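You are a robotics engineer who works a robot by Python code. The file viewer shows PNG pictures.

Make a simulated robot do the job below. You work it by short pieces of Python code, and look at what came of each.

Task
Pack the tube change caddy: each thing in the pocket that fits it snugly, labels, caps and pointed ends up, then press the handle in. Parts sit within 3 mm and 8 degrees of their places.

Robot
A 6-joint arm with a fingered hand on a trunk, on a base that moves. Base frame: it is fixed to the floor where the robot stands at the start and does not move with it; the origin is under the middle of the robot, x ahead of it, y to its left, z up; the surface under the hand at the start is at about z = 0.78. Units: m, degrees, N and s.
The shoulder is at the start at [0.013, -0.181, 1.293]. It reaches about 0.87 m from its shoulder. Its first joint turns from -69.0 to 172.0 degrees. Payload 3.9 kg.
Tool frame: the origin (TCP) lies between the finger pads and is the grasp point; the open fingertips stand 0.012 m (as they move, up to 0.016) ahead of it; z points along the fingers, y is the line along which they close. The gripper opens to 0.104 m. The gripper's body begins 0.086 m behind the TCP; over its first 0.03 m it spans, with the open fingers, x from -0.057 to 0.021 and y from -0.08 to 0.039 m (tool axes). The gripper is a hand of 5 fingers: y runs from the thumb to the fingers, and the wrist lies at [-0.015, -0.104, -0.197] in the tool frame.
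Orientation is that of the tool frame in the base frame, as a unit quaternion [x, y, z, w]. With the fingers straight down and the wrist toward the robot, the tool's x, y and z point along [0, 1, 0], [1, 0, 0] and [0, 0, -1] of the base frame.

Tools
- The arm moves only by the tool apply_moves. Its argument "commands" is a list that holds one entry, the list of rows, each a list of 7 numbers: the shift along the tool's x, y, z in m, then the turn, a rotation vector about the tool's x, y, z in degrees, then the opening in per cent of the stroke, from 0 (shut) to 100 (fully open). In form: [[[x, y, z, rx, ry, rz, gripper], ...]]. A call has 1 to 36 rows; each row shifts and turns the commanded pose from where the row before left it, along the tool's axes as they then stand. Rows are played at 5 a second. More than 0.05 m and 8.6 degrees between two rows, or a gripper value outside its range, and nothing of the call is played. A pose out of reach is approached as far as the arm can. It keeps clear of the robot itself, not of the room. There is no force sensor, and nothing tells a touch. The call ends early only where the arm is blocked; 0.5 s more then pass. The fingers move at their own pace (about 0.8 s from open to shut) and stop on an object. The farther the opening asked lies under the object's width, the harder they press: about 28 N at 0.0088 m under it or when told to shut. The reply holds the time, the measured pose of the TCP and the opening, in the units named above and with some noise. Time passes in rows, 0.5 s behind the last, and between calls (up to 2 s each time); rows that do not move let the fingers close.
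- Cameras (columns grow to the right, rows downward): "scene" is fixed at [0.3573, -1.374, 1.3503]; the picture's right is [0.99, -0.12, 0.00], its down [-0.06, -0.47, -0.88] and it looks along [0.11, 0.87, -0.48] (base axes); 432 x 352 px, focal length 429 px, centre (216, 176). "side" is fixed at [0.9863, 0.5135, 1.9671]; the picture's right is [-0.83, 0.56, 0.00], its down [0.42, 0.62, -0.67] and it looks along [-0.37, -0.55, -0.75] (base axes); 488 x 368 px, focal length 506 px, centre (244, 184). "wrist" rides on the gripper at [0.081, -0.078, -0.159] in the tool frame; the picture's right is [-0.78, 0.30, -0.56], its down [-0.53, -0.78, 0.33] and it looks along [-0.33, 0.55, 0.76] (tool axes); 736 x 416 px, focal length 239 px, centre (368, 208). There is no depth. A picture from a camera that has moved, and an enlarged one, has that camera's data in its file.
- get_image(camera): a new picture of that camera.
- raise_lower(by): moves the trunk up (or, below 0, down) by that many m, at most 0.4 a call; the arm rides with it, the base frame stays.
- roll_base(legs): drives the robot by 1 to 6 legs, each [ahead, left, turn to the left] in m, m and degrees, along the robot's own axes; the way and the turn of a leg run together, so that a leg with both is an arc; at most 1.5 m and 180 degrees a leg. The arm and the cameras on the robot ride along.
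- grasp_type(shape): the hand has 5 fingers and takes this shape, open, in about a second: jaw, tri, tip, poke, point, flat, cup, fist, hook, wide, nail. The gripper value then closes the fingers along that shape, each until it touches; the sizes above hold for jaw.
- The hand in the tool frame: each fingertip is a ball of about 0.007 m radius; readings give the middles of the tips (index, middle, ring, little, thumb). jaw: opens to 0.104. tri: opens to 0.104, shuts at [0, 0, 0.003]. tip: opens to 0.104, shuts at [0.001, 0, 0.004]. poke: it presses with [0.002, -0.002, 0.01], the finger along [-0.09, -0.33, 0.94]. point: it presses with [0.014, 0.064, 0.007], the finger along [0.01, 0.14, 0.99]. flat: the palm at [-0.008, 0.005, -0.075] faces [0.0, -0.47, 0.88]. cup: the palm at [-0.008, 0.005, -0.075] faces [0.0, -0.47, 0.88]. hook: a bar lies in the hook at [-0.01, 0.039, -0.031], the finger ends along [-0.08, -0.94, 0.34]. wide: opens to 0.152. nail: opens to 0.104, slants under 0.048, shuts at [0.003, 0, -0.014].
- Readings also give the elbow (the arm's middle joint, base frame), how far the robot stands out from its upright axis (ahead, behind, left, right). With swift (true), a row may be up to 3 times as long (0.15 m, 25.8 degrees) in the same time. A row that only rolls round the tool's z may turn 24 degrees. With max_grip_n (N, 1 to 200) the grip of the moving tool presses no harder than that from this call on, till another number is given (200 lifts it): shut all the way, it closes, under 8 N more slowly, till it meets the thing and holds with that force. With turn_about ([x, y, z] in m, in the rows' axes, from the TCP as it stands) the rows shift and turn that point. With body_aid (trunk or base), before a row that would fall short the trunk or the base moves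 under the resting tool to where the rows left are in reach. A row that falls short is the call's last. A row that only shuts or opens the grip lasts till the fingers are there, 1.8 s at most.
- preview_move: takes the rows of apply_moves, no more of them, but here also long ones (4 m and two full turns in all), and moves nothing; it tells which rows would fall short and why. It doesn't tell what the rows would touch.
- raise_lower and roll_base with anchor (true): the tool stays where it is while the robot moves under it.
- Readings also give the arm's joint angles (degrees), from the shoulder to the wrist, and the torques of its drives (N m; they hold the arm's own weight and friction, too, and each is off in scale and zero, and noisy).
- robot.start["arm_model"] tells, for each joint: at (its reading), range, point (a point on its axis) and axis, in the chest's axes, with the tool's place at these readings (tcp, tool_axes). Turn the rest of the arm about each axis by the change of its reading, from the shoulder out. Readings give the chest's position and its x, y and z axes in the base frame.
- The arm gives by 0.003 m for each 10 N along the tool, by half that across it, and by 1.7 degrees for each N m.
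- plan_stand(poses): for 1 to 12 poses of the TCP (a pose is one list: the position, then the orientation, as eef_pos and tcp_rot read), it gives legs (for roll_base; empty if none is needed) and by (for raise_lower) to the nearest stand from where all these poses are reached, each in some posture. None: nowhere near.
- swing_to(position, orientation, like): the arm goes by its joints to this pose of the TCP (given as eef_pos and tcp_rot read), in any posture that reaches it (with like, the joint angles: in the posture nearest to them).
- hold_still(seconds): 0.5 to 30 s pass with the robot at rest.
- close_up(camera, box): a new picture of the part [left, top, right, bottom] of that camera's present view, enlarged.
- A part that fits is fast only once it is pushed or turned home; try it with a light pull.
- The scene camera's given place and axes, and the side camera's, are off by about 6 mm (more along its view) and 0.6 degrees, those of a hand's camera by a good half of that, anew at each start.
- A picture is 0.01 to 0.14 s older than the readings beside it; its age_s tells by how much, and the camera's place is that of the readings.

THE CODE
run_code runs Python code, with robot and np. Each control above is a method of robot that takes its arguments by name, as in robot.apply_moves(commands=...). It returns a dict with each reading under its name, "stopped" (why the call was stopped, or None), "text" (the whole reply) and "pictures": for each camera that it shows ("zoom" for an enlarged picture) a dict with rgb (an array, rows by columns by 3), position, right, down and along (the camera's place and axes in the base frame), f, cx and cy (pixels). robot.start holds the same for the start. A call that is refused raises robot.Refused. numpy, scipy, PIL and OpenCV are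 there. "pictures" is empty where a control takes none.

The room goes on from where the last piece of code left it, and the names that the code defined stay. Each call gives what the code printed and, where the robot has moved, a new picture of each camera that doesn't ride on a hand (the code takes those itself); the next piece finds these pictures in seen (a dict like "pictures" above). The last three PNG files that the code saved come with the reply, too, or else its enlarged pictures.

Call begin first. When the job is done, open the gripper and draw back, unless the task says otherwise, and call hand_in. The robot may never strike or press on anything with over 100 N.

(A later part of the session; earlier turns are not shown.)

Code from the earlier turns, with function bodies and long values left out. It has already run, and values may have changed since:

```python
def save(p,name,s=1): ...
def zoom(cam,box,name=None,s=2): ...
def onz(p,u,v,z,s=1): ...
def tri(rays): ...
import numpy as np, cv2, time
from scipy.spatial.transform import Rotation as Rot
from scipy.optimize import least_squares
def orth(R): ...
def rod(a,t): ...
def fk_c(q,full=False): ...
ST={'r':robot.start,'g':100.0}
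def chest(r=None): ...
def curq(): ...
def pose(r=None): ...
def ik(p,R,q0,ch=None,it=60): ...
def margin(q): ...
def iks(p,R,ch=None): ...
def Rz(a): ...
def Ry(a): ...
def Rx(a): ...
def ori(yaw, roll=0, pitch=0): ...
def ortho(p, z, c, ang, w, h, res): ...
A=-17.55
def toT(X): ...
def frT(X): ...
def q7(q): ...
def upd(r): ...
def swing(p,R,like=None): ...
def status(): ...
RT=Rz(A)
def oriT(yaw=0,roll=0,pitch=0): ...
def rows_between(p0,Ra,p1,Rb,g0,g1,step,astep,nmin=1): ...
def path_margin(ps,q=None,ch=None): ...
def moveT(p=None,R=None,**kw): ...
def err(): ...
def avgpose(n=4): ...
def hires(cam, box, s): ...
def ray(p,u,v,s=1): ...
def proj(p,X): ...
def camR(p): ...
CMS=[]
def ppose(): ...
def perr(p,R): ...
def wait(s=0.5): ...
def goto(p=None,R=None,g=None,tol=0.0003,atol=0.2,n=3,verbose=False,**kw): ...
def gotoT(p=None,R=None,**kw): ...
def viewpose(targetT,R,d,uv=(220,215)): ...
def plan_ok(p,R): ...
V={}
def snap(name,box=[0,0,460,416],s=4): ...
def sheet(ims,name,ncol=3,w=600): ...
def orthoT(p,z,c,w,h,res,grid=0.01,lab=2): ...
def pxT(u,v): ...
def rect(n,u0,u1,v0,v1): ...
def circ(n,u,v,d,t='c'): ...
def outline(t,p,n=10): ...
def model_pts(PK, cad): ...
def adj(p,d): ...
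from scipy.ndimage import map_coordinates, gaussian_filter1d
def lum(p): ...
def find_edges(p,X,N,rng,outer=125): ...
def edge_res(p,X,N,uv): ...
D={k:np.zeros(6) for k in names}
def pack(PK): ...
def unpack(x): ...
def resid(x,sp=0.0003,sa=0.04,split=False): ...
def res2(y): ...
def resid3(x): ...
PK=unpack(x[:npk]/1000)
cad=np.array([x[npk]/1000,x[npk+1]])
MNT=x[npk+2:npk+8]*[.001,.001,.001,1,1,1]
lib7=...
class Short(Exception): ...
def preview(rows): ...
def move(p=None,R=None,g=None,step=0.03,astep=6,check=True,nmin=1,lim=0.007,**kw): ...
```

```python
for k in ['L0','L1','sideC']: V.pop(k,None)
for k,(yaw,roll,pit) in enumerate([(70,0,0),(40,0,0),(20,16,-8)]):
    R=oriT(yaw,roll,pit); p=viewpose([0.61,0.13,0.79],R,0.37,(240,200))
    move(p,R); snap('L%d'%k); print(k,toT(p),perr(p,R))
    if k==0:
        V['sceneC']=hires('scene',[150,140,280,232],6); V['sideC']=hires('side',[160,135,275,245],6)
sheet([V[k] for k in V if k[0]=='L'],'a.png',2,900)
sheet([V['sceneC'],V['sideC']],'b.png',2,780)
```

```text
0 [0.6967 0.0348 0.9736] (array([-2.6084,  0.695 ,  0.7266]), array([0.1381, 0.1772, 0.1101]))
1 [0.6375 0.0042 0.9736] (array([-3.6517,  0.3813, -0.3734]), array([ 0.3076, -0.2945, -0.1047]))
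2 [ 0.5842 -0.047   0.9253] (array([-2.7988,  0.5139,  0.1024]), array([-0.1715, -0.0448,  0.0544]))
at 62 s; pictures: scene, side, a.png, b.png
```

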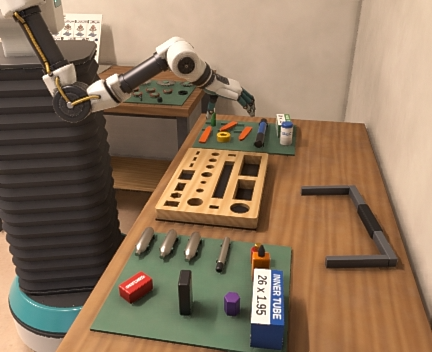

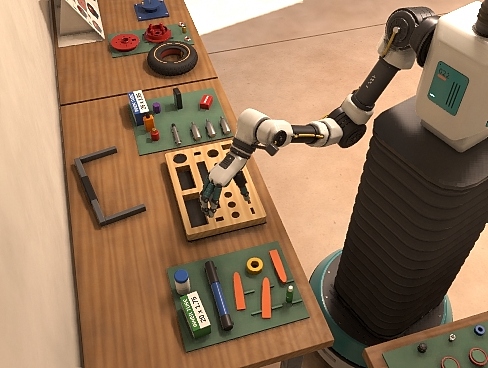

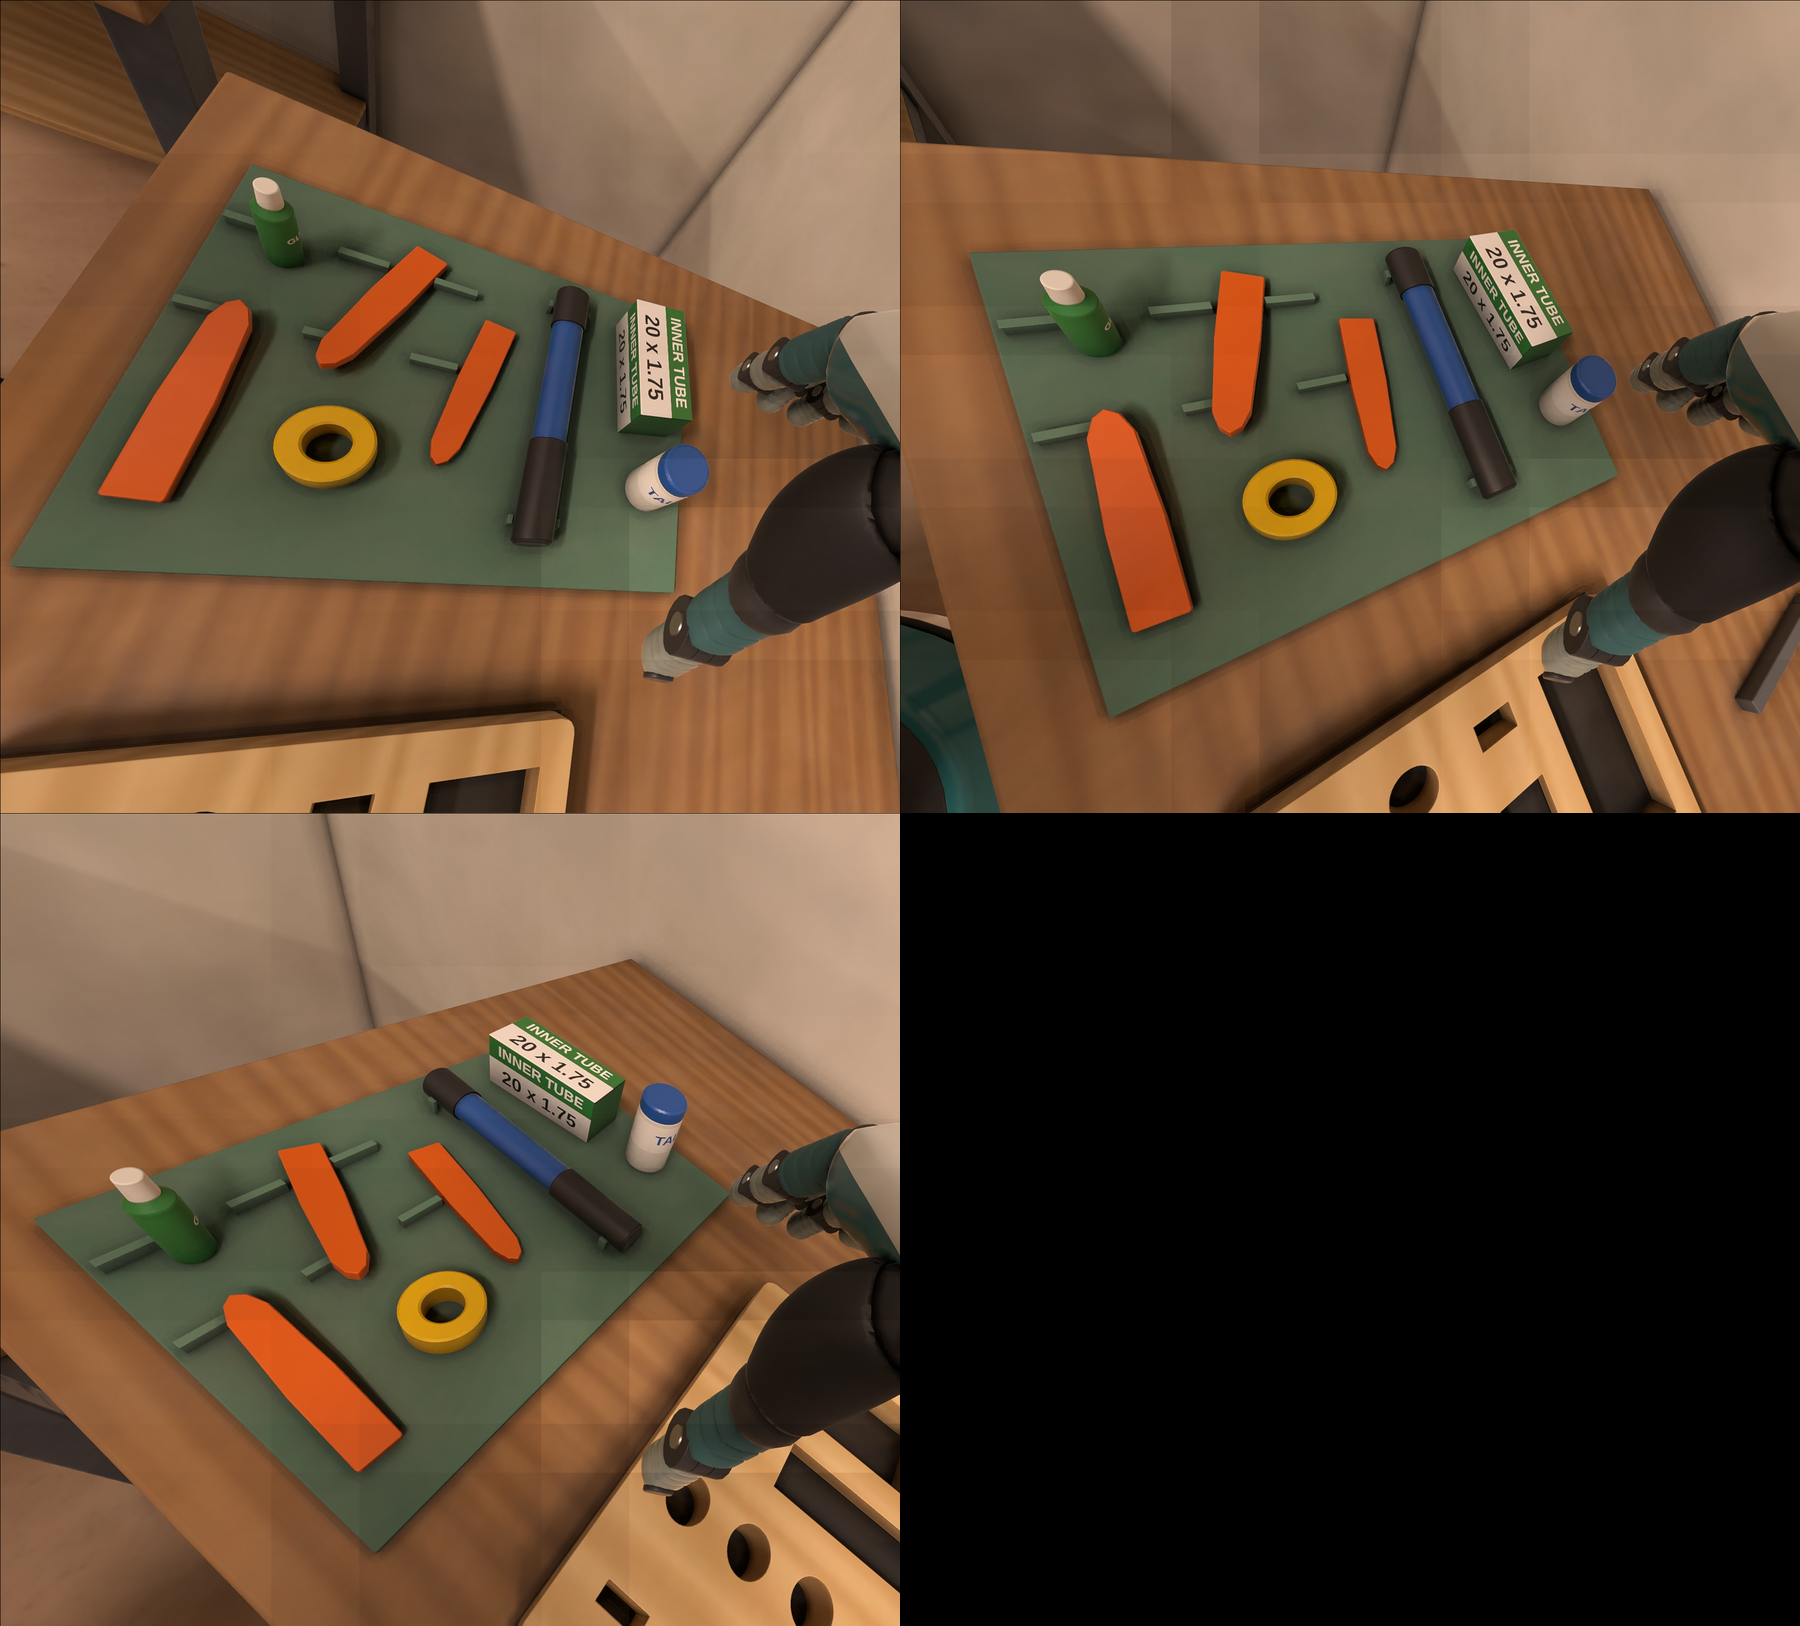

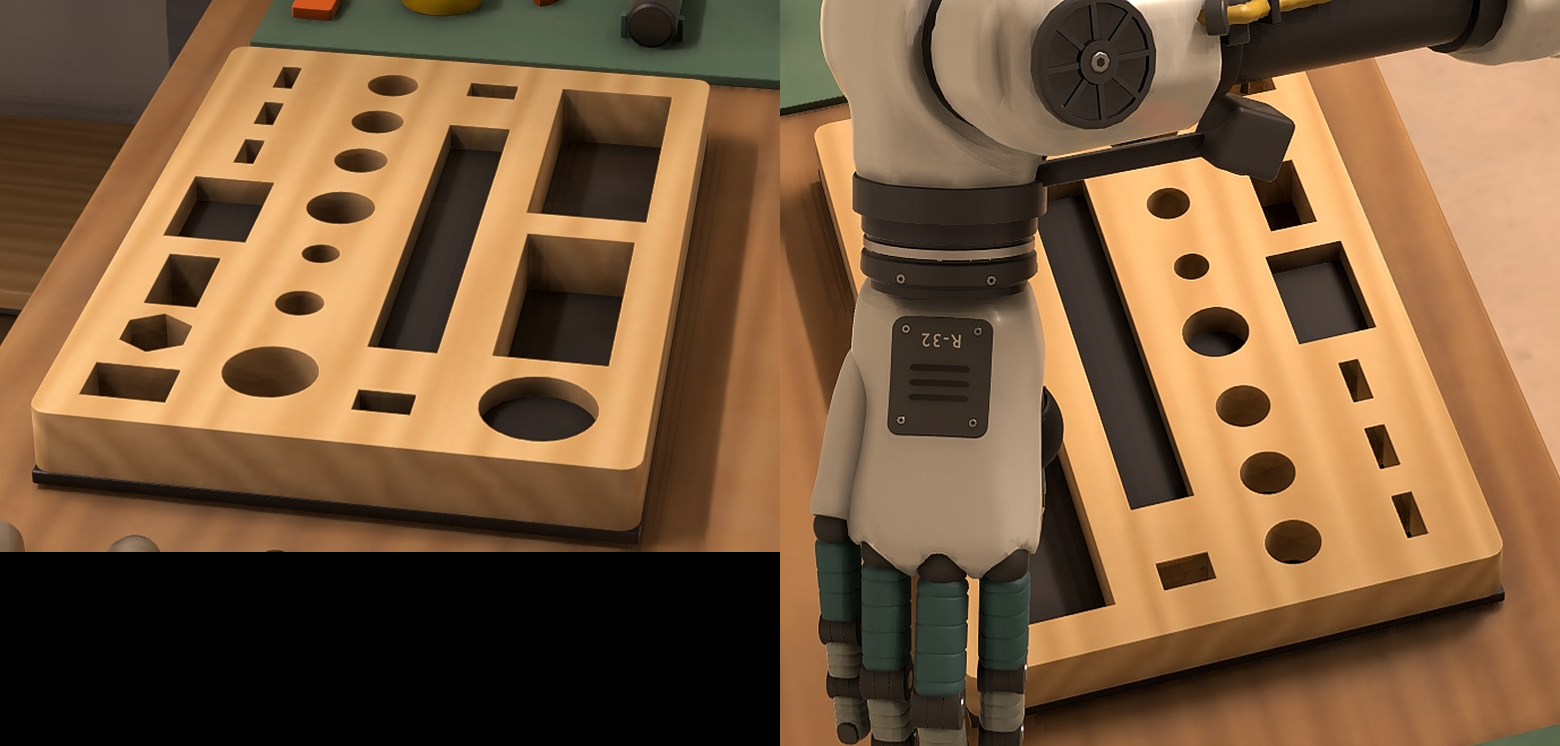

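```python
def pv_to(p,R):
    rows,ps=rows_between(*ST['cmd'],np.array(p),R,100,100,0.04,8); m,q,j=path_margin(ps)
    ok,t=preview(rows[:36]); return round(m),np.round(q),round(j),ok,('' if ok else t[:130])
for tgt in [[0.6,-0.58,0.8],[0.88,-0.36,0.79]]:
  for yaw,roll,pit in [(0,0,0),(-30,0,0),(-60,0,0),(-90,0,0),(0,-25,0),(-30,-20,-20),(-30,0,20),(20,-20,10),(-60,15,0),(-60,0,20)]:
    R=oriT(yaw,roll,pit); p=viewpose(tgt,R,0.38,(260,200))
    print(yaw,roll,pit,toT(p),pv_to(p,R))
```

```text
0 0 0 [ 0.5231 -0.6736  0.9885] (-999, array([-12.,  66., 109.,  52., -45.,  32.]), 12, False, "would fall short: row 7, 8, 9, 10, 11, 12, 13, 14, 15, 16 (row 7: the arm can't take that pose from this posture; short by 0.015 m")
-30 0 0 [ 0.4866 -0.6226  0.9885] (-999, array([-16.,  65., 115.,  36., -50.,  55.]), 15, False, "would fall short: row 7, 8, 9, 10, 11, 12, 13, 14, 15 (row 7: the arm can't take that pose from this posture; short by 0.028 m and")
-60 0 0 [ 0.4805 -0.5602  0.9885] (-999, array([-20.,  68., 119.,  26., -62.,  80.]), 18, False, "would fall short: row 8, 9, 10, 11, 12, 13, 14 (row 8: the arm can't take that pose from this posture; short by 0.037 m and 6.0 de")
-90 0 0 [ 0.5064 -0.5031  0.9885] (10, array([  -1.,   65.,   97.,   30., -105.,  108.]), 9, True, '')
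0 -25 0 [ 0.5231 -0.5852  1.0104] (-999, array([-17.,  72., 114.,  38., -51.,  42.]), 17, False, "would fall short: row 8, 9, 10, 11, 12, 13, 14 (row 8: the arm can't take that pose from this posture; short by 0.039 m and 3.0 de")
-30 -20 -20 [ 0.4634 -0.5431  0.9738] (-999, array([-15.,  51., 121.,  13., -63.,  50.]), 12, False, "would fall short: row 7, 8, 9, 10, 11, 12, 13 (row 7: the arm can't take that pose from this posture; short by 0.008 m and 1.0 deg")
-30 0 20 [ 0.5464 -0.6572  1.0035] (-999, array([-18.,  86.,  99.,  71., -45.,  45.]), 13, False, "would fall short: row 9, 10 (row 9: the arm can't take that pose from this posture; short by 0.021 m and 2.0 degrees; no clear pos")
20 -20 10 [ 0.5664 -0.6134  1.019 ] (-999, array([ -7.,  72., 104.,  58., -53.,  16.]), 10, False, "would fall short: row 9, 10, 11, 12, 13, 14, 15 (row 9: the arm can't take that pose from this posture; short by 0.025 m and 2.0 d")
-60 15 0 [ 0.441  -0.583   0.9579] (-999, array([-31.,  72., 118.,  16., -44.,  92.]), 30, False, "would fall short: row 7, 8, 9, 10, 11, 12, 13, 14 (row 7: the arm can't take that pose from this posture; short by 0.041 m and 6.0")
-60 0 20 [ 0.515  -0.62    1.0035] (-999, array([-11.,  70., 111.,  48., -60.,  65.]), 13, False, "would fall short: row 8, 9, 10, 11, 12 (row 8: the arm can't take that pose from this posture; short by 0.029 m and 4.0 degrees; a")
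0 0 0 [ 0.8031 -0.4536  0.9785] (-999, array([ 54.,  34.,  41.,  33., -62., -14.]), 17, False, 'would fall short: row 10, 11, 12 (row 10: the arm is stretched; short by 0.014 m and 1.0 degrees; no clear posture reaches the las')
-30 0 0 [ 0.7666 -0.4026  0.9785] (-999, array([ 53.,  30.,  43.,   5., -63.,  24.]), 15, True, '')
-60 0 0 [ 0.7605 -0.3402  0.9785] (-999, array([ 56.,  20.,  38., -19., -73.,  59.]), 16, False, 'would fall short: row 11 (row 11: the arm is stretched; short by 0.005 m and 1.0 degrees; another posture of the arm reaches the l')
-90 0 0 [ 0.7864 -0.2831  0.9785] (-999, array([ 61.,  11.,  30., -29., -78.,  80.]), 18, False, 'would fall short: row 12, 13, 14 (row 12: the arm is stretched; short by 0.009 m and 3.0 degrees; no clear posture reaches the las')
0 -25 0 [ 0.8031 -0.3652  1.0004] (-999, array([ 61.,  23.,  32.,  -6., -56.,  -6.]), 19, False, 'would fall short: row 10 (row 10: the arm is stretched; short by 0.017 m and 2.0 degrees; the last pose is in reach with the trunk')
-30 -20 -20 [ 0.7434 -0.3231  0.9638] (34, array([ 41.,  18.,  52., -37., -58.,  40.]), 12, True, '')
-30 0 20 [ 0.8264 -0.4372  0.9935] (-999, array([ 51.,  27.,  50.,  21., -76.,  13.]), 15, False, 'would fall short: row 9, 10, 11, 12 (row 9: the arm is stretched; short by 0.034 m and 4.0 degrees; no clear posture reaches the l')
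20 -20 10 [ 0.8464 -0.3934  1.009 ] (-999, array([ 58.,  25.,  42.,  18., -68., -23.]), 15, False, 'would fall short: row 9, 10, 11, 12 (row 9: the arm is stretched; short by 0.004 m and 0.0 degrees; no clear posture reaches the l')
-60 15 0 [ 0.721  -0.363   0.9479] (36, array([ 39.,  28.,  58.,  -6., -71.,  70.]), 11, True, '')
-60 0 20 [ 0.795  -0.4     0.9935] (-999, array([ 61.,  25.,  34.,   5., -75.,  38.]), 22, False, 'would fall short: row 9, 10, 11 (row 9: the arm is stretched; short by 0.02 m and 4.0 degrees; no clear posture reaches the last p')
at 62 s; pictures: scene, side
```

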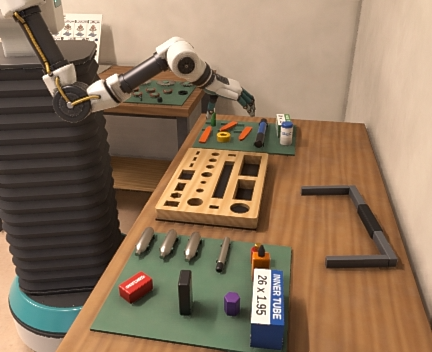

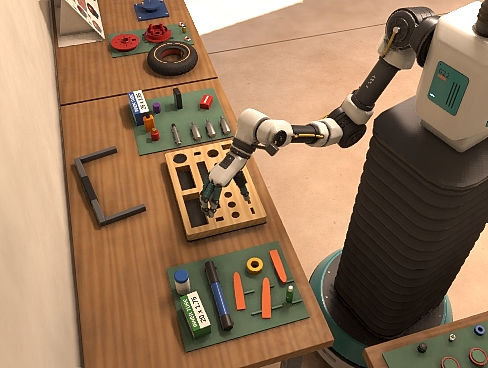

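```python
lib8=r'''
def baseT():
    b=ST['r']['robot x, y, heading']; t=toT([b[0],b[1],0]); return np.array([t[0],t[1],b[2]-A])
def base_to(x,y,h=None,anchor=False):
    b=baseT(); d=Rz(-b[2])@np.array([x-b[0],y-b[1],0]); legs=[]
    if np.linalg.norm(d)>0.004: legs.append([float(d[0]),float(d[1]),0.0])
    if h is not None and abs(h-b[2])>0.5: legs.append([0.0,0.0,float(h-b[2])])
    if not legs: return
    kw=dict(anchor=True) if anchor else {}
    r=upd(robot.roll_base(legs=legs,**kw)); wait(0.5); ST['cmd']=ppose()
    if r.get('stopped'): raise Short('base stopped '+r['text'])
    return r
def trunk(by,anchor=False):
    kw=dict(anchor=True) if anchor else {}
    r=upd(robot.raise_lower(by=float(by),**kw)); wait(0.5); ST['cmd']=ppose()
    if r.get('stopped'): raise Short('trunk stopped '+r['text'])
    return r
'''
exec(lib8)
moveT([0.56,-0.15,0.97],oriT(10))
r=base_to(0.02,-0.38); print(r['text']); print(baseT()); status()
for tgt in [[0.6,-0.58,0.8],[0.88,-0.36,0.79]]:
  for yaw,roll,pit in [(0,0,0),(-30,0,0),(-60,0,0),(30,0,0),(60,0,0),(0,-25,0),(-30,-20,-20),(0,0,-25),(30,0,-25),(20,-20,10),(-60,15,0)]:
    R=oriT(yaw,roll,pit); p=viewpose(tgt,R,0.38,(260,200))
    print(yaw,roll,pit,toT(p),pv_to(p,R)[:4])
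```

```text
time_s: 66.5
eef_pos: [0.3956, -0.674, 0.9707]
tcp_rot: [0.749, 0.663, -0.001, 0.0]
gripper_width: 0.1037
shape: jaw
fingertips: [[0.006, 0.0573, 0.0033], [-0.0114, 0.0591, 0.0036], [-0.0283, 0.0596, -0.0002], [-0.0431, 0.0573, -0.0194], [-0.0001, -0.0593, 0.002]]
joint angles: [15.6, 16.6, 0.0, 114.8, 10.8, -92.7, 12.5]
joint torques: [10.79, 4.49, 0.39, 6.72, -0.94, 0.8, 0.02]
elbow: [0.0322, -0.6424, 0.9936]
trunk travel left (down, up): [-0.396, 0.061]
robot x, y, heading: [-0.0903, -0.3659, 0.4]
stands out: [0.561, 0.284, 0.284, 0.374]
chest position: [-0.1185, -0.3714, 1.2929]
chest axes: [[0.9999, 0.009, -0.0118], [-0.009, 1.0, 0.0018], [0.0118, -0.0017, 0.9999]]
[ 0.0243 -0.3761 17.95  ]
t 67.0 T-pos [ 0.5806 -0.5253  0.97  ] w 0.1037 q [ 15.5  16.8 114.8  11.  -92.6  12.6] base [-0.0902, -0.3659, 0.4] trunk [-0.396, 0.061]
0 0 0 [ 0.5231 -0.6736  0.9885] (-999, array([ -3.,  49., 125.,  29., -80.,  39.]), 14, False)
-30 0 0 [ 0.4866 -0.6226  0.9885] (8, array([  -1.,   28.,  132.,   -1., -107.,   54.]), 7, True)
-60 0 0 [ 0.4805 -0.5602  0.9885] (1, array([  14.,   -4.,  117.,  -45., -114.,   54.]), 7, True)
30 0 0 [ 0.5802 -0.6995  0.9885] (-999, array([-10.,  75., 112.,  61., -50.,  18.]), 18, False)
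60 0 0 [ 0.6426 -0.6934  0.9885] (27, array([ 30.,  51.,  76.,  75., -87., -49.]), 14, True)
0 -25 0 [ 0.5231 -0.5852  1.0104] (14, array([  14.,    5.,  121.,  -27., -101.,   -4.]), 10, True)
-30 -20 -20 [ 0.4634 -0.5431  0.9738] (1, array([ -3., -22., 119., -67., -72.,  24.]), 14, False)
0 0 -25 [ 0.4506 -0.6736  0.9384] (-999, array([-31.,  56., 130.,  -0., -53.,  64.]), 29, False)
30 0 -25 [ 0.5174 -0.7358  0.9384] (-999, array([ -9.,  50., 122.,  31., -60.,  29.]), 20, False)
20 -20 10 [ 0.5664 -0.6134  1.019 ] (8, array([  20.,   25.,  116.,    8., -107.,   -5.]), 6, True)
-60 15 0 [ 0.441  -0.583   0.9579] (12, array([  -6.,    0.,  132.,  -34., -101.,   69.]), 7, False)
0 0 0 [ 0.8031 -0.4536  0.9785] (25, array([ 62.,   5.,  35.,  -7., -60.,  16.]), 22, True)
-30 0 0 [ 0.7666 -0.4026  0.9785] (18, array([ 61.,  -5.,  34., -33., -72.,  56.]), 23, True)
-60 0 0 [ 0.7605 -0.3402  0.9785] (-999, array([ 56., -10.,  42., -40., -84.,  70.]), 17, False)
30 0 0 [ 0.8602 -0.4795  0.9785] (-999, array([ 59.,  13.,  43.,  18., -67., -18.]), 20, False)
60 0 0 [ 0.9226 -0.4734  0.9785] (-999, array([ 57.,  16.,  48.,  28., -73., -31.]), 21, False)
0 -25 0 [ 0.8031 -0.3652  1.0004] (-999, array([ 64.,  -7.,  28., -37., -65.,  23.]), 26, False)
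-30 -20 -20 [ 0.7434 -0.3231  0.9638] (-999, array([ 50., -16.,  37., -63., -70.,  56.]), 22, False)
0 0 -25 [ 0.7306 -0.4536  0.9284] (24, array([ 25.,   1.,  77., -22., -43.,  26.]), 11, True)
30 0 -25 [ 0.7974 -0.5158  0.9284] (32, array([ 40.,  21.,  58.,  47., -43., -34.]), 15, True)
20 -20 10 [ 0.8464 -0.3934  1.009 ] (-999, array([ 65.,  -0.,  34., -15., -68.,  -1.]), 23, False)
-60 15 0 [ 0.721  -0.363   0.9479] (11, array([ 50., -12.,  44., -45., -79.,  94.]), 12, True)
at 67 s; pictures: scene, side
```

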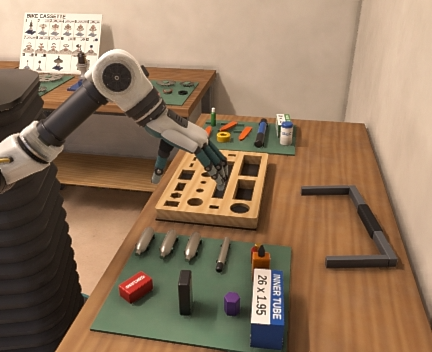

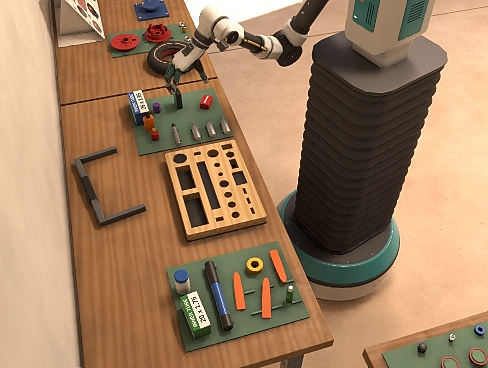

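```python
V['sideC']=hires('side',[160,135,275,245],6)
for k,(yaw,roll,pit) in enumerate([(-30,0,0),(0,-25,0),(20,-10,10),(60,0,0)]):
    R=oriT(yaw,roll,pit); p=viewpose([0.6,-0.58,0.8],R,0.38,(260,200))
    try: move(p,R)
    except Short as e: print(k,str(e)[:200]); continue
    snap('R%d'%k); print(k,toT(p),perr(p,R))
for k,(yaw,roll,pit) in enumerate([(30,0,-20),(0,0,0),(-60,15,0)]):
    R=oriT(yaw,roll,pit); p=viewpose([0.88,-0.36,0.79],R,0.38,(260,200))
    try: move(p,R)
    except Short as e: print(k,str(e)[:200]); continue
    snap('H%d'%k); print(k,toT(p),perr(p,R))
sheet([V[k] for k in V if k[0]=='R'],'a.png',2,900)
sheet([V[k] for k in V if k[0]=='H'],'b.png',3,600)
```

```text
0 [ 0.4866 -0.6226  0.9885] (array([0.1495, 0.5209, 0.8799]), array([ 0.0407, -0.2943,  0.2882]))
1 [ 0.5231 -0.5852  1.0104] (array([0.6146, 1.4062, 1.384 ]), array([-0.1581, -0.1693, -0.0608]))
2 [ 0.5793 -0.6489  1.0122] (array([1.0076, 0.8808, 1.3573]), array([-0.0654,  0.01  , -0.0504]))
3 [ 0.6426 -0.6934  0.9885] (array([1.597 , 3.5533, 1.0799]), array([-0.227 , -0.1125,  0.1162]))
0 [ 0.8084 -0.5094  0.9408] (array([1.3416, 4.2861, 0.2552]), array([0.1041, 0.058 , 0.1716]))
1 [ 0.8031 -0.4536  0.9785] (array([-1.116 ,  2.1134, -1.9201]), array([-0.1819,  0.1156,  0.0229]))
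2 [ 0.721  -0.363   0.9479] (array([-1.329 ,  2.3096,  1.0301]), array([ 0.2365, -0.025 ,  0.3179]))
at 89 s; pictures: scene, side, a.png, b.png
```

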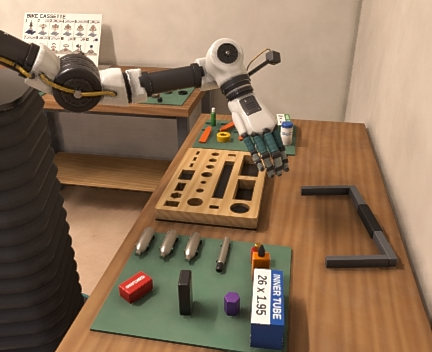

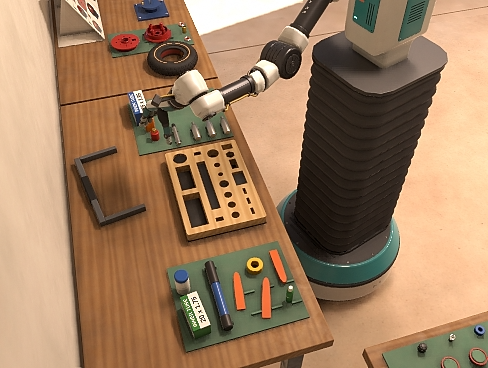

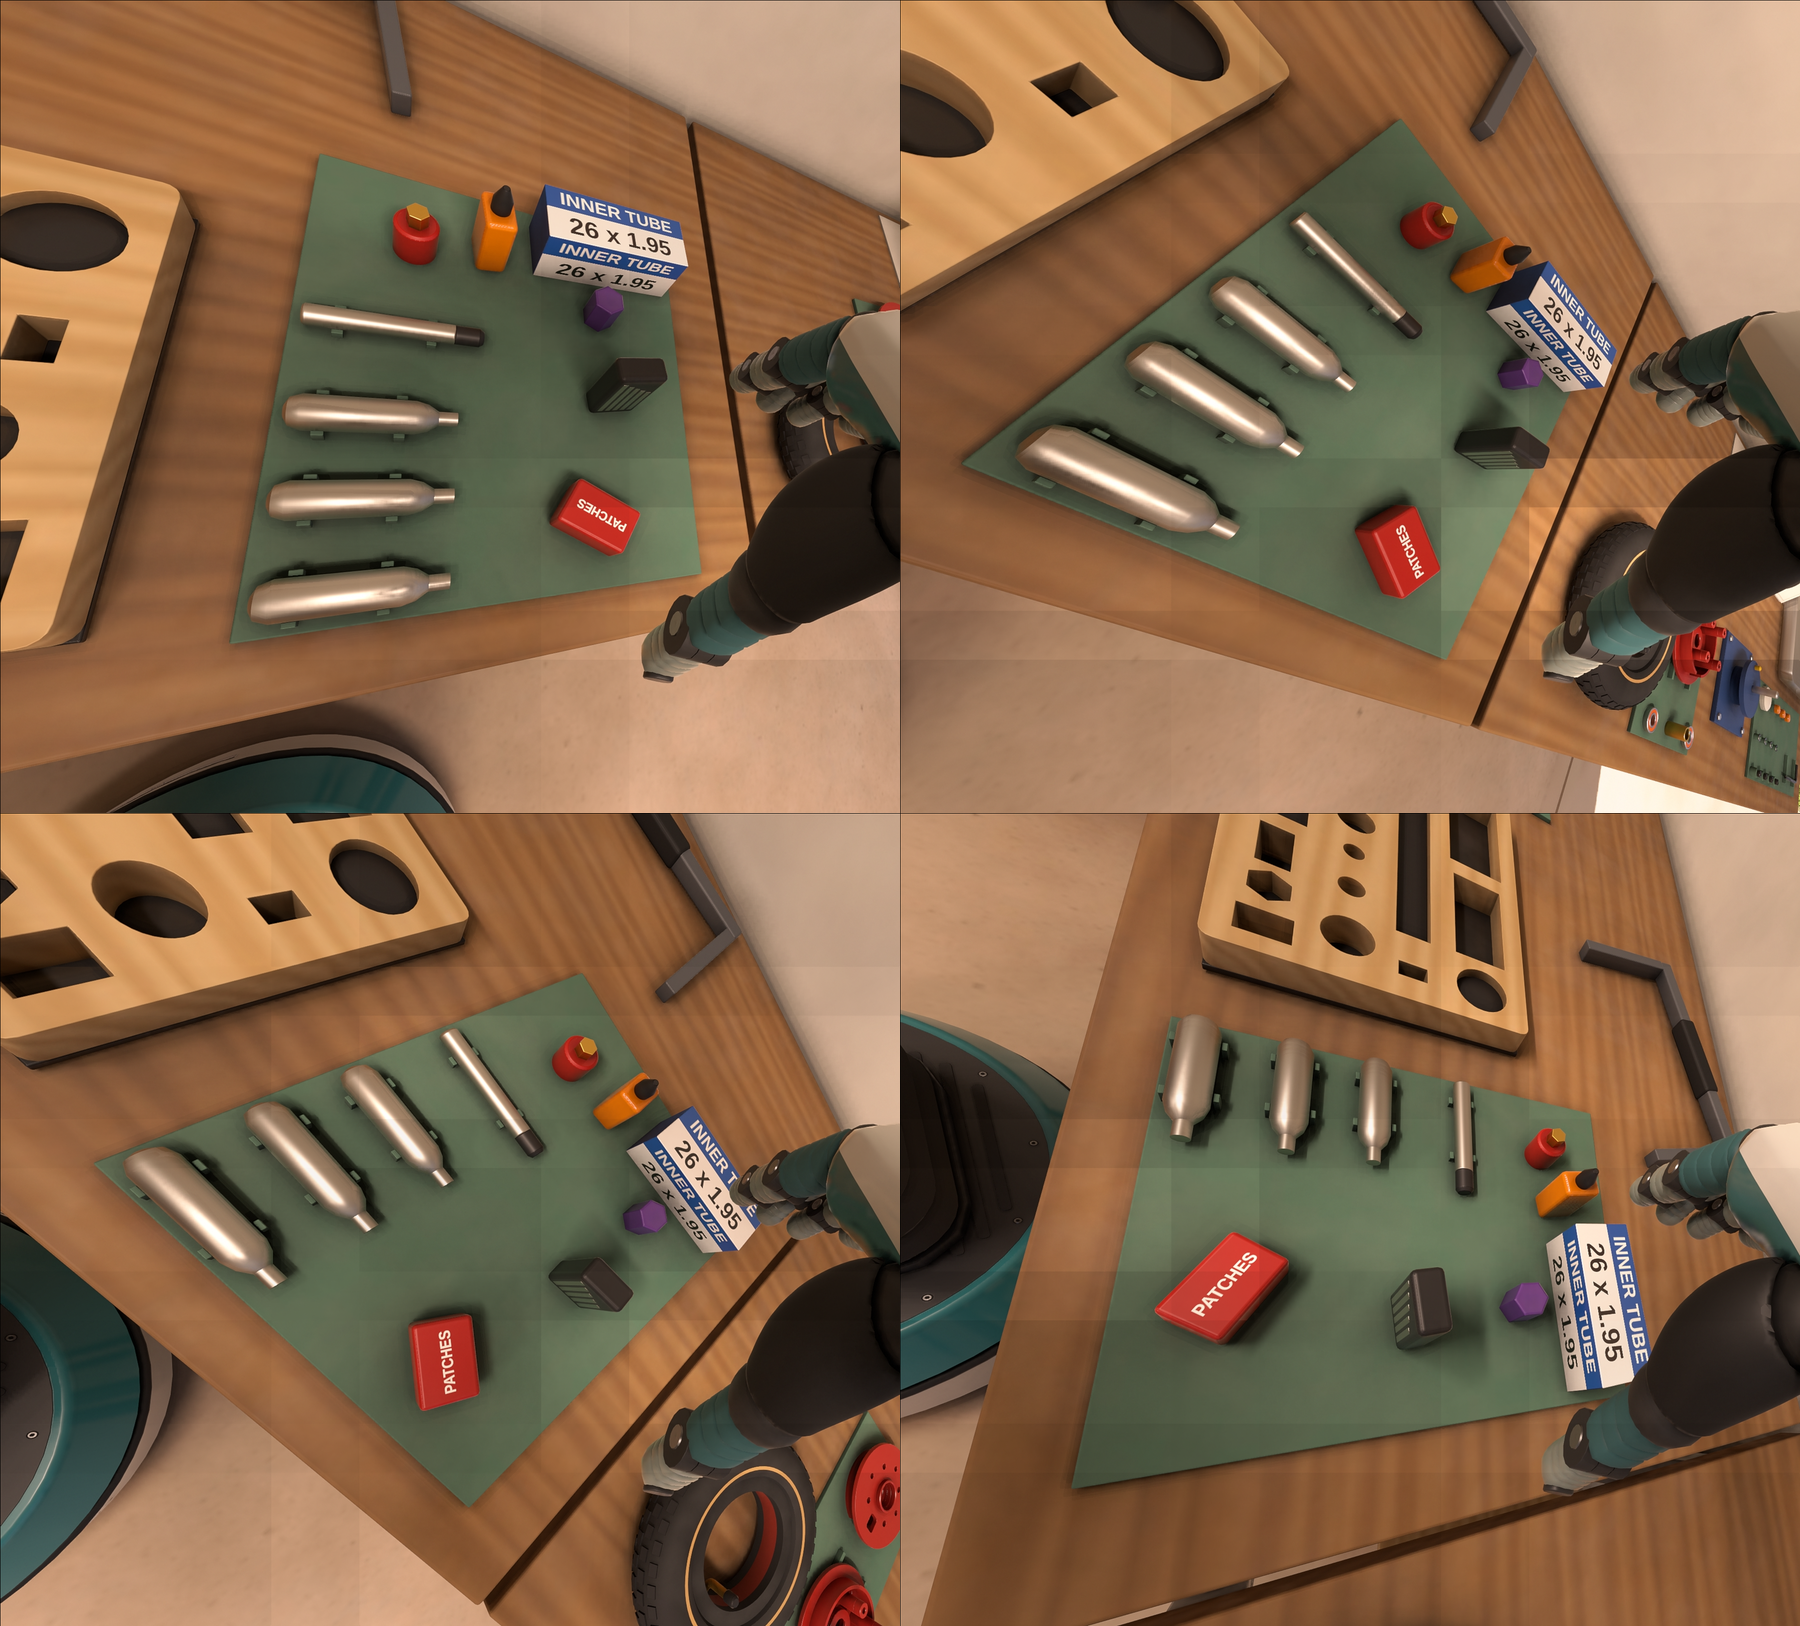

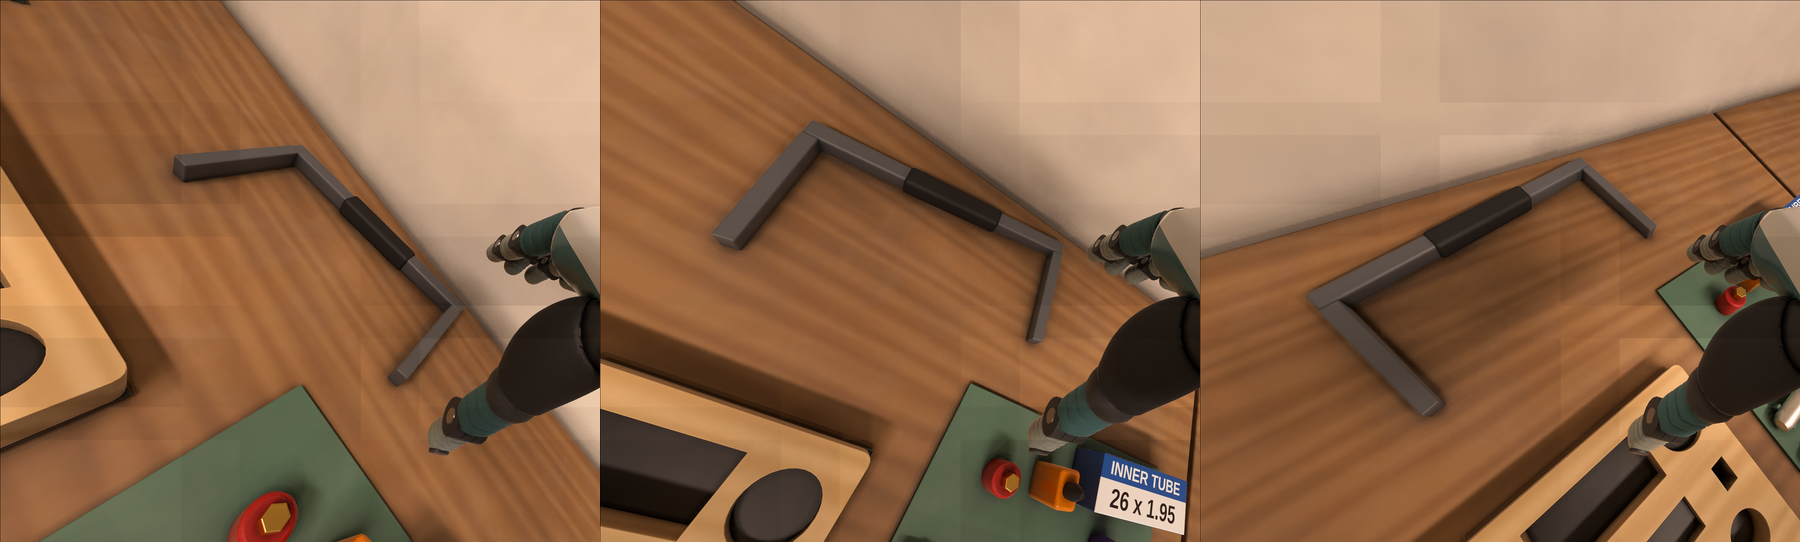

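```python
def fit_cam(p,d0=None,rngs=(0.003,0.0015,0.001),sp=0.003,sa=0.3,coarse=0,excl=(),outer=110,verbose=True):
    X,N,ids=model_pts(PK,cad); keep=~np.isin(ids,list(excl)); X=X[keep];N=N[keep]
    d0=np.zeros(6) if d0 is None else np.array(d0,float); d=d0.copy(); L=lum(p)
    if coarse:
        best=None; q=adj(p,d); Rc=camR(q)
        for dx in np.arange(-coarse,coarse+1e-9,0.001):
            for dy in np.arange(-coarse,coarse+1e-9,0.001):
                o=np.array([dx,dy,0]);a=proj(q,X+o+N*0.001);b=proj(q,X+o-N*0.001)
                sc=np.clip(map_coordinates(L,[a[:,1],a[:,0]],order=1)-map_coordinates(L,[b[:,1],b[:,0]],order=1),-40,40).sum()
                if best is None or sc>best[0]: best=(sc,o)
        d[:3]-=Rc.T@best[1]
    for rng in rngs:
        uv,ok=find_edges(adj(p,d),X,N,rng,outer)
        if ok.sum()<15: return None
        def f(y):
            e=edge_res(adj(p,y),X[ok],N[ok],uv[ok])*1000/0.08
            return np.r_[np.sign(e)*np.sqrt(np.log1p(e*e))*0.5,(y[:3]-d0[:3])/sp,(y[3:]-d0[3:])/sa]
        def f1(y):
            e=edge_res(adj(p,y),X[ok],N[ok],uv[ok])*1000/0.2
            return np.r_[np.sign(e)*np.sqrt(2*(np.sqrt(1+e*e)-1))*0.5,(y[:3]-d0[:3])/sp,(y[3:]-d0[3:])/sa]
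        d=least_squares(f if rng==rngs[-1] else f1,d,x_scale=[.001]*3+[.1]*3).x
    e=np.abs(edge_res(adj(p,d),X[ok],N[ok],uv[ok]))*1000
    if verbose: print('  cam fit n',ok.sum(),'inl',(e<0.25).sum(),'med %.3f'%np.median(e),'d-d0',(d-d0)*[1000,1000,1000,1,1,1])
    return d
for k in ['sceneC','sideC']:
    D[k]=fit_cam(V[k],None,(0.002,0.0015,0.0012),0.008,0.7,coarse=0.03)
for k in ['L0','L1','L2','R0','R1','R2','R3','H0','H1','H2']:
    print(k); D[k]=fit_cam(V[k],MNT,sp=0.0007,sa=0.08,coarse=0.006)
```

```text
cam fit n 820 inl 725 med 0.092 d-d0 [ 7.0926 -3.4125  7.5662  0.0848 -0.1917  0.1578]
  cam fit n 820 inl 813 med 0.071 d-d0 [-3.576   1.0135 -1.6843  0.1903 -0.0095 -0.133 ]
L0
  cam fit n 26 inl 26 med 0.012 d-d0 [-0.967  -0.5323 -0.009   0.0154 -0.0395  0.0734]
L1
  cam fit n 94 inl 93 med 0.029 d-d0 [-1.0588 -0.1271 -0.5422 -0.0093 -0.074  -0.005 ]
L2
  cam fit n 146 inl 144 med 0.030 d-d0 [-1.7764 -1.2109 -0.1788  0.1005 -0.1367 -0.0254]
R0
  cam fit n 84 inl 84 med 0.035 d-d0 [ 0.0796 -0.6807  0.3291 -0.0049  0.0402  0.0641]
R1
  cam fit n 87 inl 87 med 0.030 d-d0 [-0.5123 -0.1004 -0.5796  0.0644 -0.0436 -0.0306]
R2
  cam fit n 175 inl 175 med 0.033 d-d0 [ 0.4681 -0.2912 -0.0258  0.0112  0.0452  0.0224]
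R3
  cam fit n 462 inl 439 med 0.068 d-d0 [-0.8195 -0.9275  1.0937 -0.0102 -0.0495  0.0042]
H0
H1
  cam fit n 49 inl 49 med 0.025 d-d0 [-0.8135 -0.7502  0.018   0.0494 -0.0373  0.0513]
H2
  cam fit n 110 inl 107 med 0.038 d-d0 [-0.4833  0.6038  0.0304 -0.0338 -0.0475  0.0007]
at 89 s; pictures: none, as the robot has not moved
```

```python
if D['H0'] is None: D['H0']=MNT.copy()
def cv(k): 
    lum(V[k]); return adj(V[k],D[k])
S9=900/V['R0']['rgb'].shape[1]
def triS(pre,pts):
    rs=[]
    for i,pt in enumerate(pts):
        if pt is None: continue
        rs.append(ray(cv(pre+str(i)),pt[0]-900*(i%2),pt[1]-814*(i//2),S9))
    X,e=tri(rs); return toT(X),max(e)
KP={}
for n,pts in dict(infl=[(418,212),(1449,214),(588,1045),(1558,1135)],oil=[(505,187),(1529,249),(656,1081),(1596,1171)],hex=[(608,298),(1532,372),(653,1215),(1531,1300)],
  multi=[(641,370),(1530,445),(605,1285),(1434,1299)],patch=[(601,516),(1407,553),(447,1363),(1223,1284)],
  tL1=[(545,185),(1548,262),(692,1107),(1626,1224)],tL2=[(687,264),(1601,386),(738,1250),(1602,1388)],
  co1n=[(451,581),(1233,532),(278,1281),(1181,1138)],co2n=[(455,495),(1299,452),(372,1226),(1285,1151)],co3n=[(458,419),(1353,387),(449,1182),(1374,1160)],
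  co1b=[(251,600),None,(137,1155)],co2b=[(268,499),None,(257,1110)],co3b=[(284,411),None,(352,1070)],gn=[(484,339),None,(535,1152)],gb=[(302,313),None,(449,1033)],
  matR1=[(320,154),(1398,120),(581,974),(1588,1113)],matR2=[(231,641),(963,463),(95,1161),(1171,1016)],matR3=[(700,572),(1446,658),(469,1504),(1072,1486)]).items():
    KP[n],e=triS('R',pts); print(n,KP[n]*1000,e)
for n,pts in dict(glue=[(265,186),(1053,279),(126,1175)],talc=[(686,470),(1596,378),(664,1101)],tape=[(325,440),(1290,496),(442,1305)],
  tS1=[(638,300),(1471,235),(490,1036)],tS2=[(684,310),(1516,231),(523,1019)],tS3=[(692,419),(1571,337),(624,1077)],tS4=[(636,418),(1529,347),(594,1103)],
  lA1=[(99,493),(1134,631),(359,1470)],lA2=[(165,501),(1191,608),(402,1434)],lAt=[(241,301),(1104,411),(229,1297)],
  lB1=[(417,247),(1222,271),(279,1151)],lB2=[(446,263),(1264,277),(321,1143)],lBt=[(322,364),(1230,433),(360,1274)],
  lC1=[(486,320),(1340,319),(409,1153)],lC2=[(515,331),(1373,318),(439,1143)],lCt=[(436,463),(1386,468),(517,1259)],
  pu1=[(573,293),None,(435,1077)],pu2=[(531,540),None,(632,1238)],matL1=[(11,565),(1112,716),(376,1551)],matL2=[(252,165),(970,253),(35,1219)],matL3=[(675,592),(1617,474),(728,1193)]).items():
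    KP[n],e=triS('L',pts); print(n,KP[n]*1000,e)
```

```text
infl [ 715.0814 -511.7484  830.9152] 0.0008
oil [ 725.1817 -560.8104  867.0895] 0.0007
hex [ 685.5016 -651.0933  818.8591] 0.0012
multi [ 605.2427 -657.1666  855.3524] 0.0017
patch [ 505.3555 -637.9316  811.5537] 0.0006
tL1 [ 763.7453 -593.9887  842.6092] 0.0011
tL2 [ 725.854  -720.7298  839.6252] 0.0017
co1n [ 474.2575 -545.1972  799.1056] 0.0017
co2n [ 526.2147 -545.1922  800.158 ] 0.002
co3n [ 577.7261 -544.9601  802.4132] 0.0013
co1b [ 473.9657 -461.4265  813.0903] 0.0012
co2b [ 524.9845 -459.2595  802.1013] 0.0013
co3b [ 577.9764 -457.4427  796.5107] 0.0001
gn [ 637.7445 -557.9993  808.2656] 0.0012
gb [ 647.2222 -456.242   789.1711] 0.0003
matR1 [ 777.7222 -450.2967  787.6025] 0.0014
matR2 [ 457.174  -451.2368  787.66  ] 0.001
matR3 [ 458.4255 -729.5359  787.8031] 0.0012
glue [488.853  194.8739 851.0473] 0.0008
talc [745.3019  84.5302 853.6615] 0.0008
tape [544.7281  77.2178 807.6899] 0.0006
tS1 [708.1256 228.1983 829.3122] 0.001
tS2 [751.0231 235.5792 827.2853] 0.0028
tS3 [753.5621 128.4839 840.0887] 0.0034
tS4 [712.3233 123.705  836.8071] 0.0023
lA1 [471.2859  40.0676 794.42  ] 0.0004
lA2 [491.9231  40.1111 791.5769] 0.0005
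lAt [484.6612 150.8599 799.84  ] 0.0004
lB1 [552.058  230.4534 794.4577] 0.0005
lB2 [571.9899 223.7523 795.7128] 0.0006
lBt [529.6555 122.7005 803.2325] 0.0006
lC1 [605.9526 188.1217 794.9067] 0.0003
lC2 [626.8153 186.2562 794.0292] 0.0007
lCt [599.2225  78.2682 793.0895] 0.0003
pu1 [660.4885 230.0313 806.3684] 0.0007
pu2 [662.2465  34.8229 802.9195] 0.0007
matL1 [455.7484   8.0906 787.1473] 0.0002
matL2 [454.6678 253.8872 786.6017] 0.0003
matL3 [777.5088   9.9649 784.9705] 0.0011
at 89 s; pictures: none, as the robot has not moved
```

```python
lib9=r'''
def look(p,X,size,px=400,up=(0,0,1)):
    o=np.array(p['position']); a=np.array(X)-o; dist=np.linalg.norm(a); a/=dist
    rgt=np.cross(a,up); 
    if np.linalg.norm(rgt)<0.05: rgt=np.cross(a,RT[:,0])
    rgt/=np.linalg.norm(rgt); dn=np.cross(a,rgt); f=px*dist/size
    q=dict(position=o,right=rgt,down=dn,along=a,f=f,cx=px/2,cy=px/2)
    uu,vv=np.meshgrid(np.arange(px)+.5,np.arange(px)+.5)
    d=a+((uu-px/2)/f)[...,None]*rgt+((vv-px/2)/f)[...,None]*dn
    uv=proj(p,o+d.reshape(-1,3)).reshape(px,px,2).astype(np.float32)
    q['rgb']=cv2.remap(np.asarray(p['rgb']).astype(np.uint8),uv[...,0],uv[...,1],cv2.INTER_CUBIC); return q
'''
exec(lib9)
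ims=[]
for c,sz in [([.715,-.512,.81],.07),([.725,-.561,.825],.11),([.605,-.657,.82],.11),([.526,-.5,.8],.11),([.645,-.507,.795],.12)]:
    for k in ['R0','R1','R3']: ims.append(look(cv(k),frT(c),sz)['rgb'])
sheet(ims,'a.png',3,400)
ims=[]
for c,sz in [([.489,.195,.82],.09),([.745,.0845,.82],.1),([.54,.175,.795],.13),([.482,.095,.795],.13),([.661,.132,.8],.22)]:
    for k in ['L0','L1','L2']: ims.append(look(cv(k),frT(c),sz)['rgb'])
sheet(ims,'b.png',3,400)
```

```text
at 89 s; pictures: a.png, b.png
```

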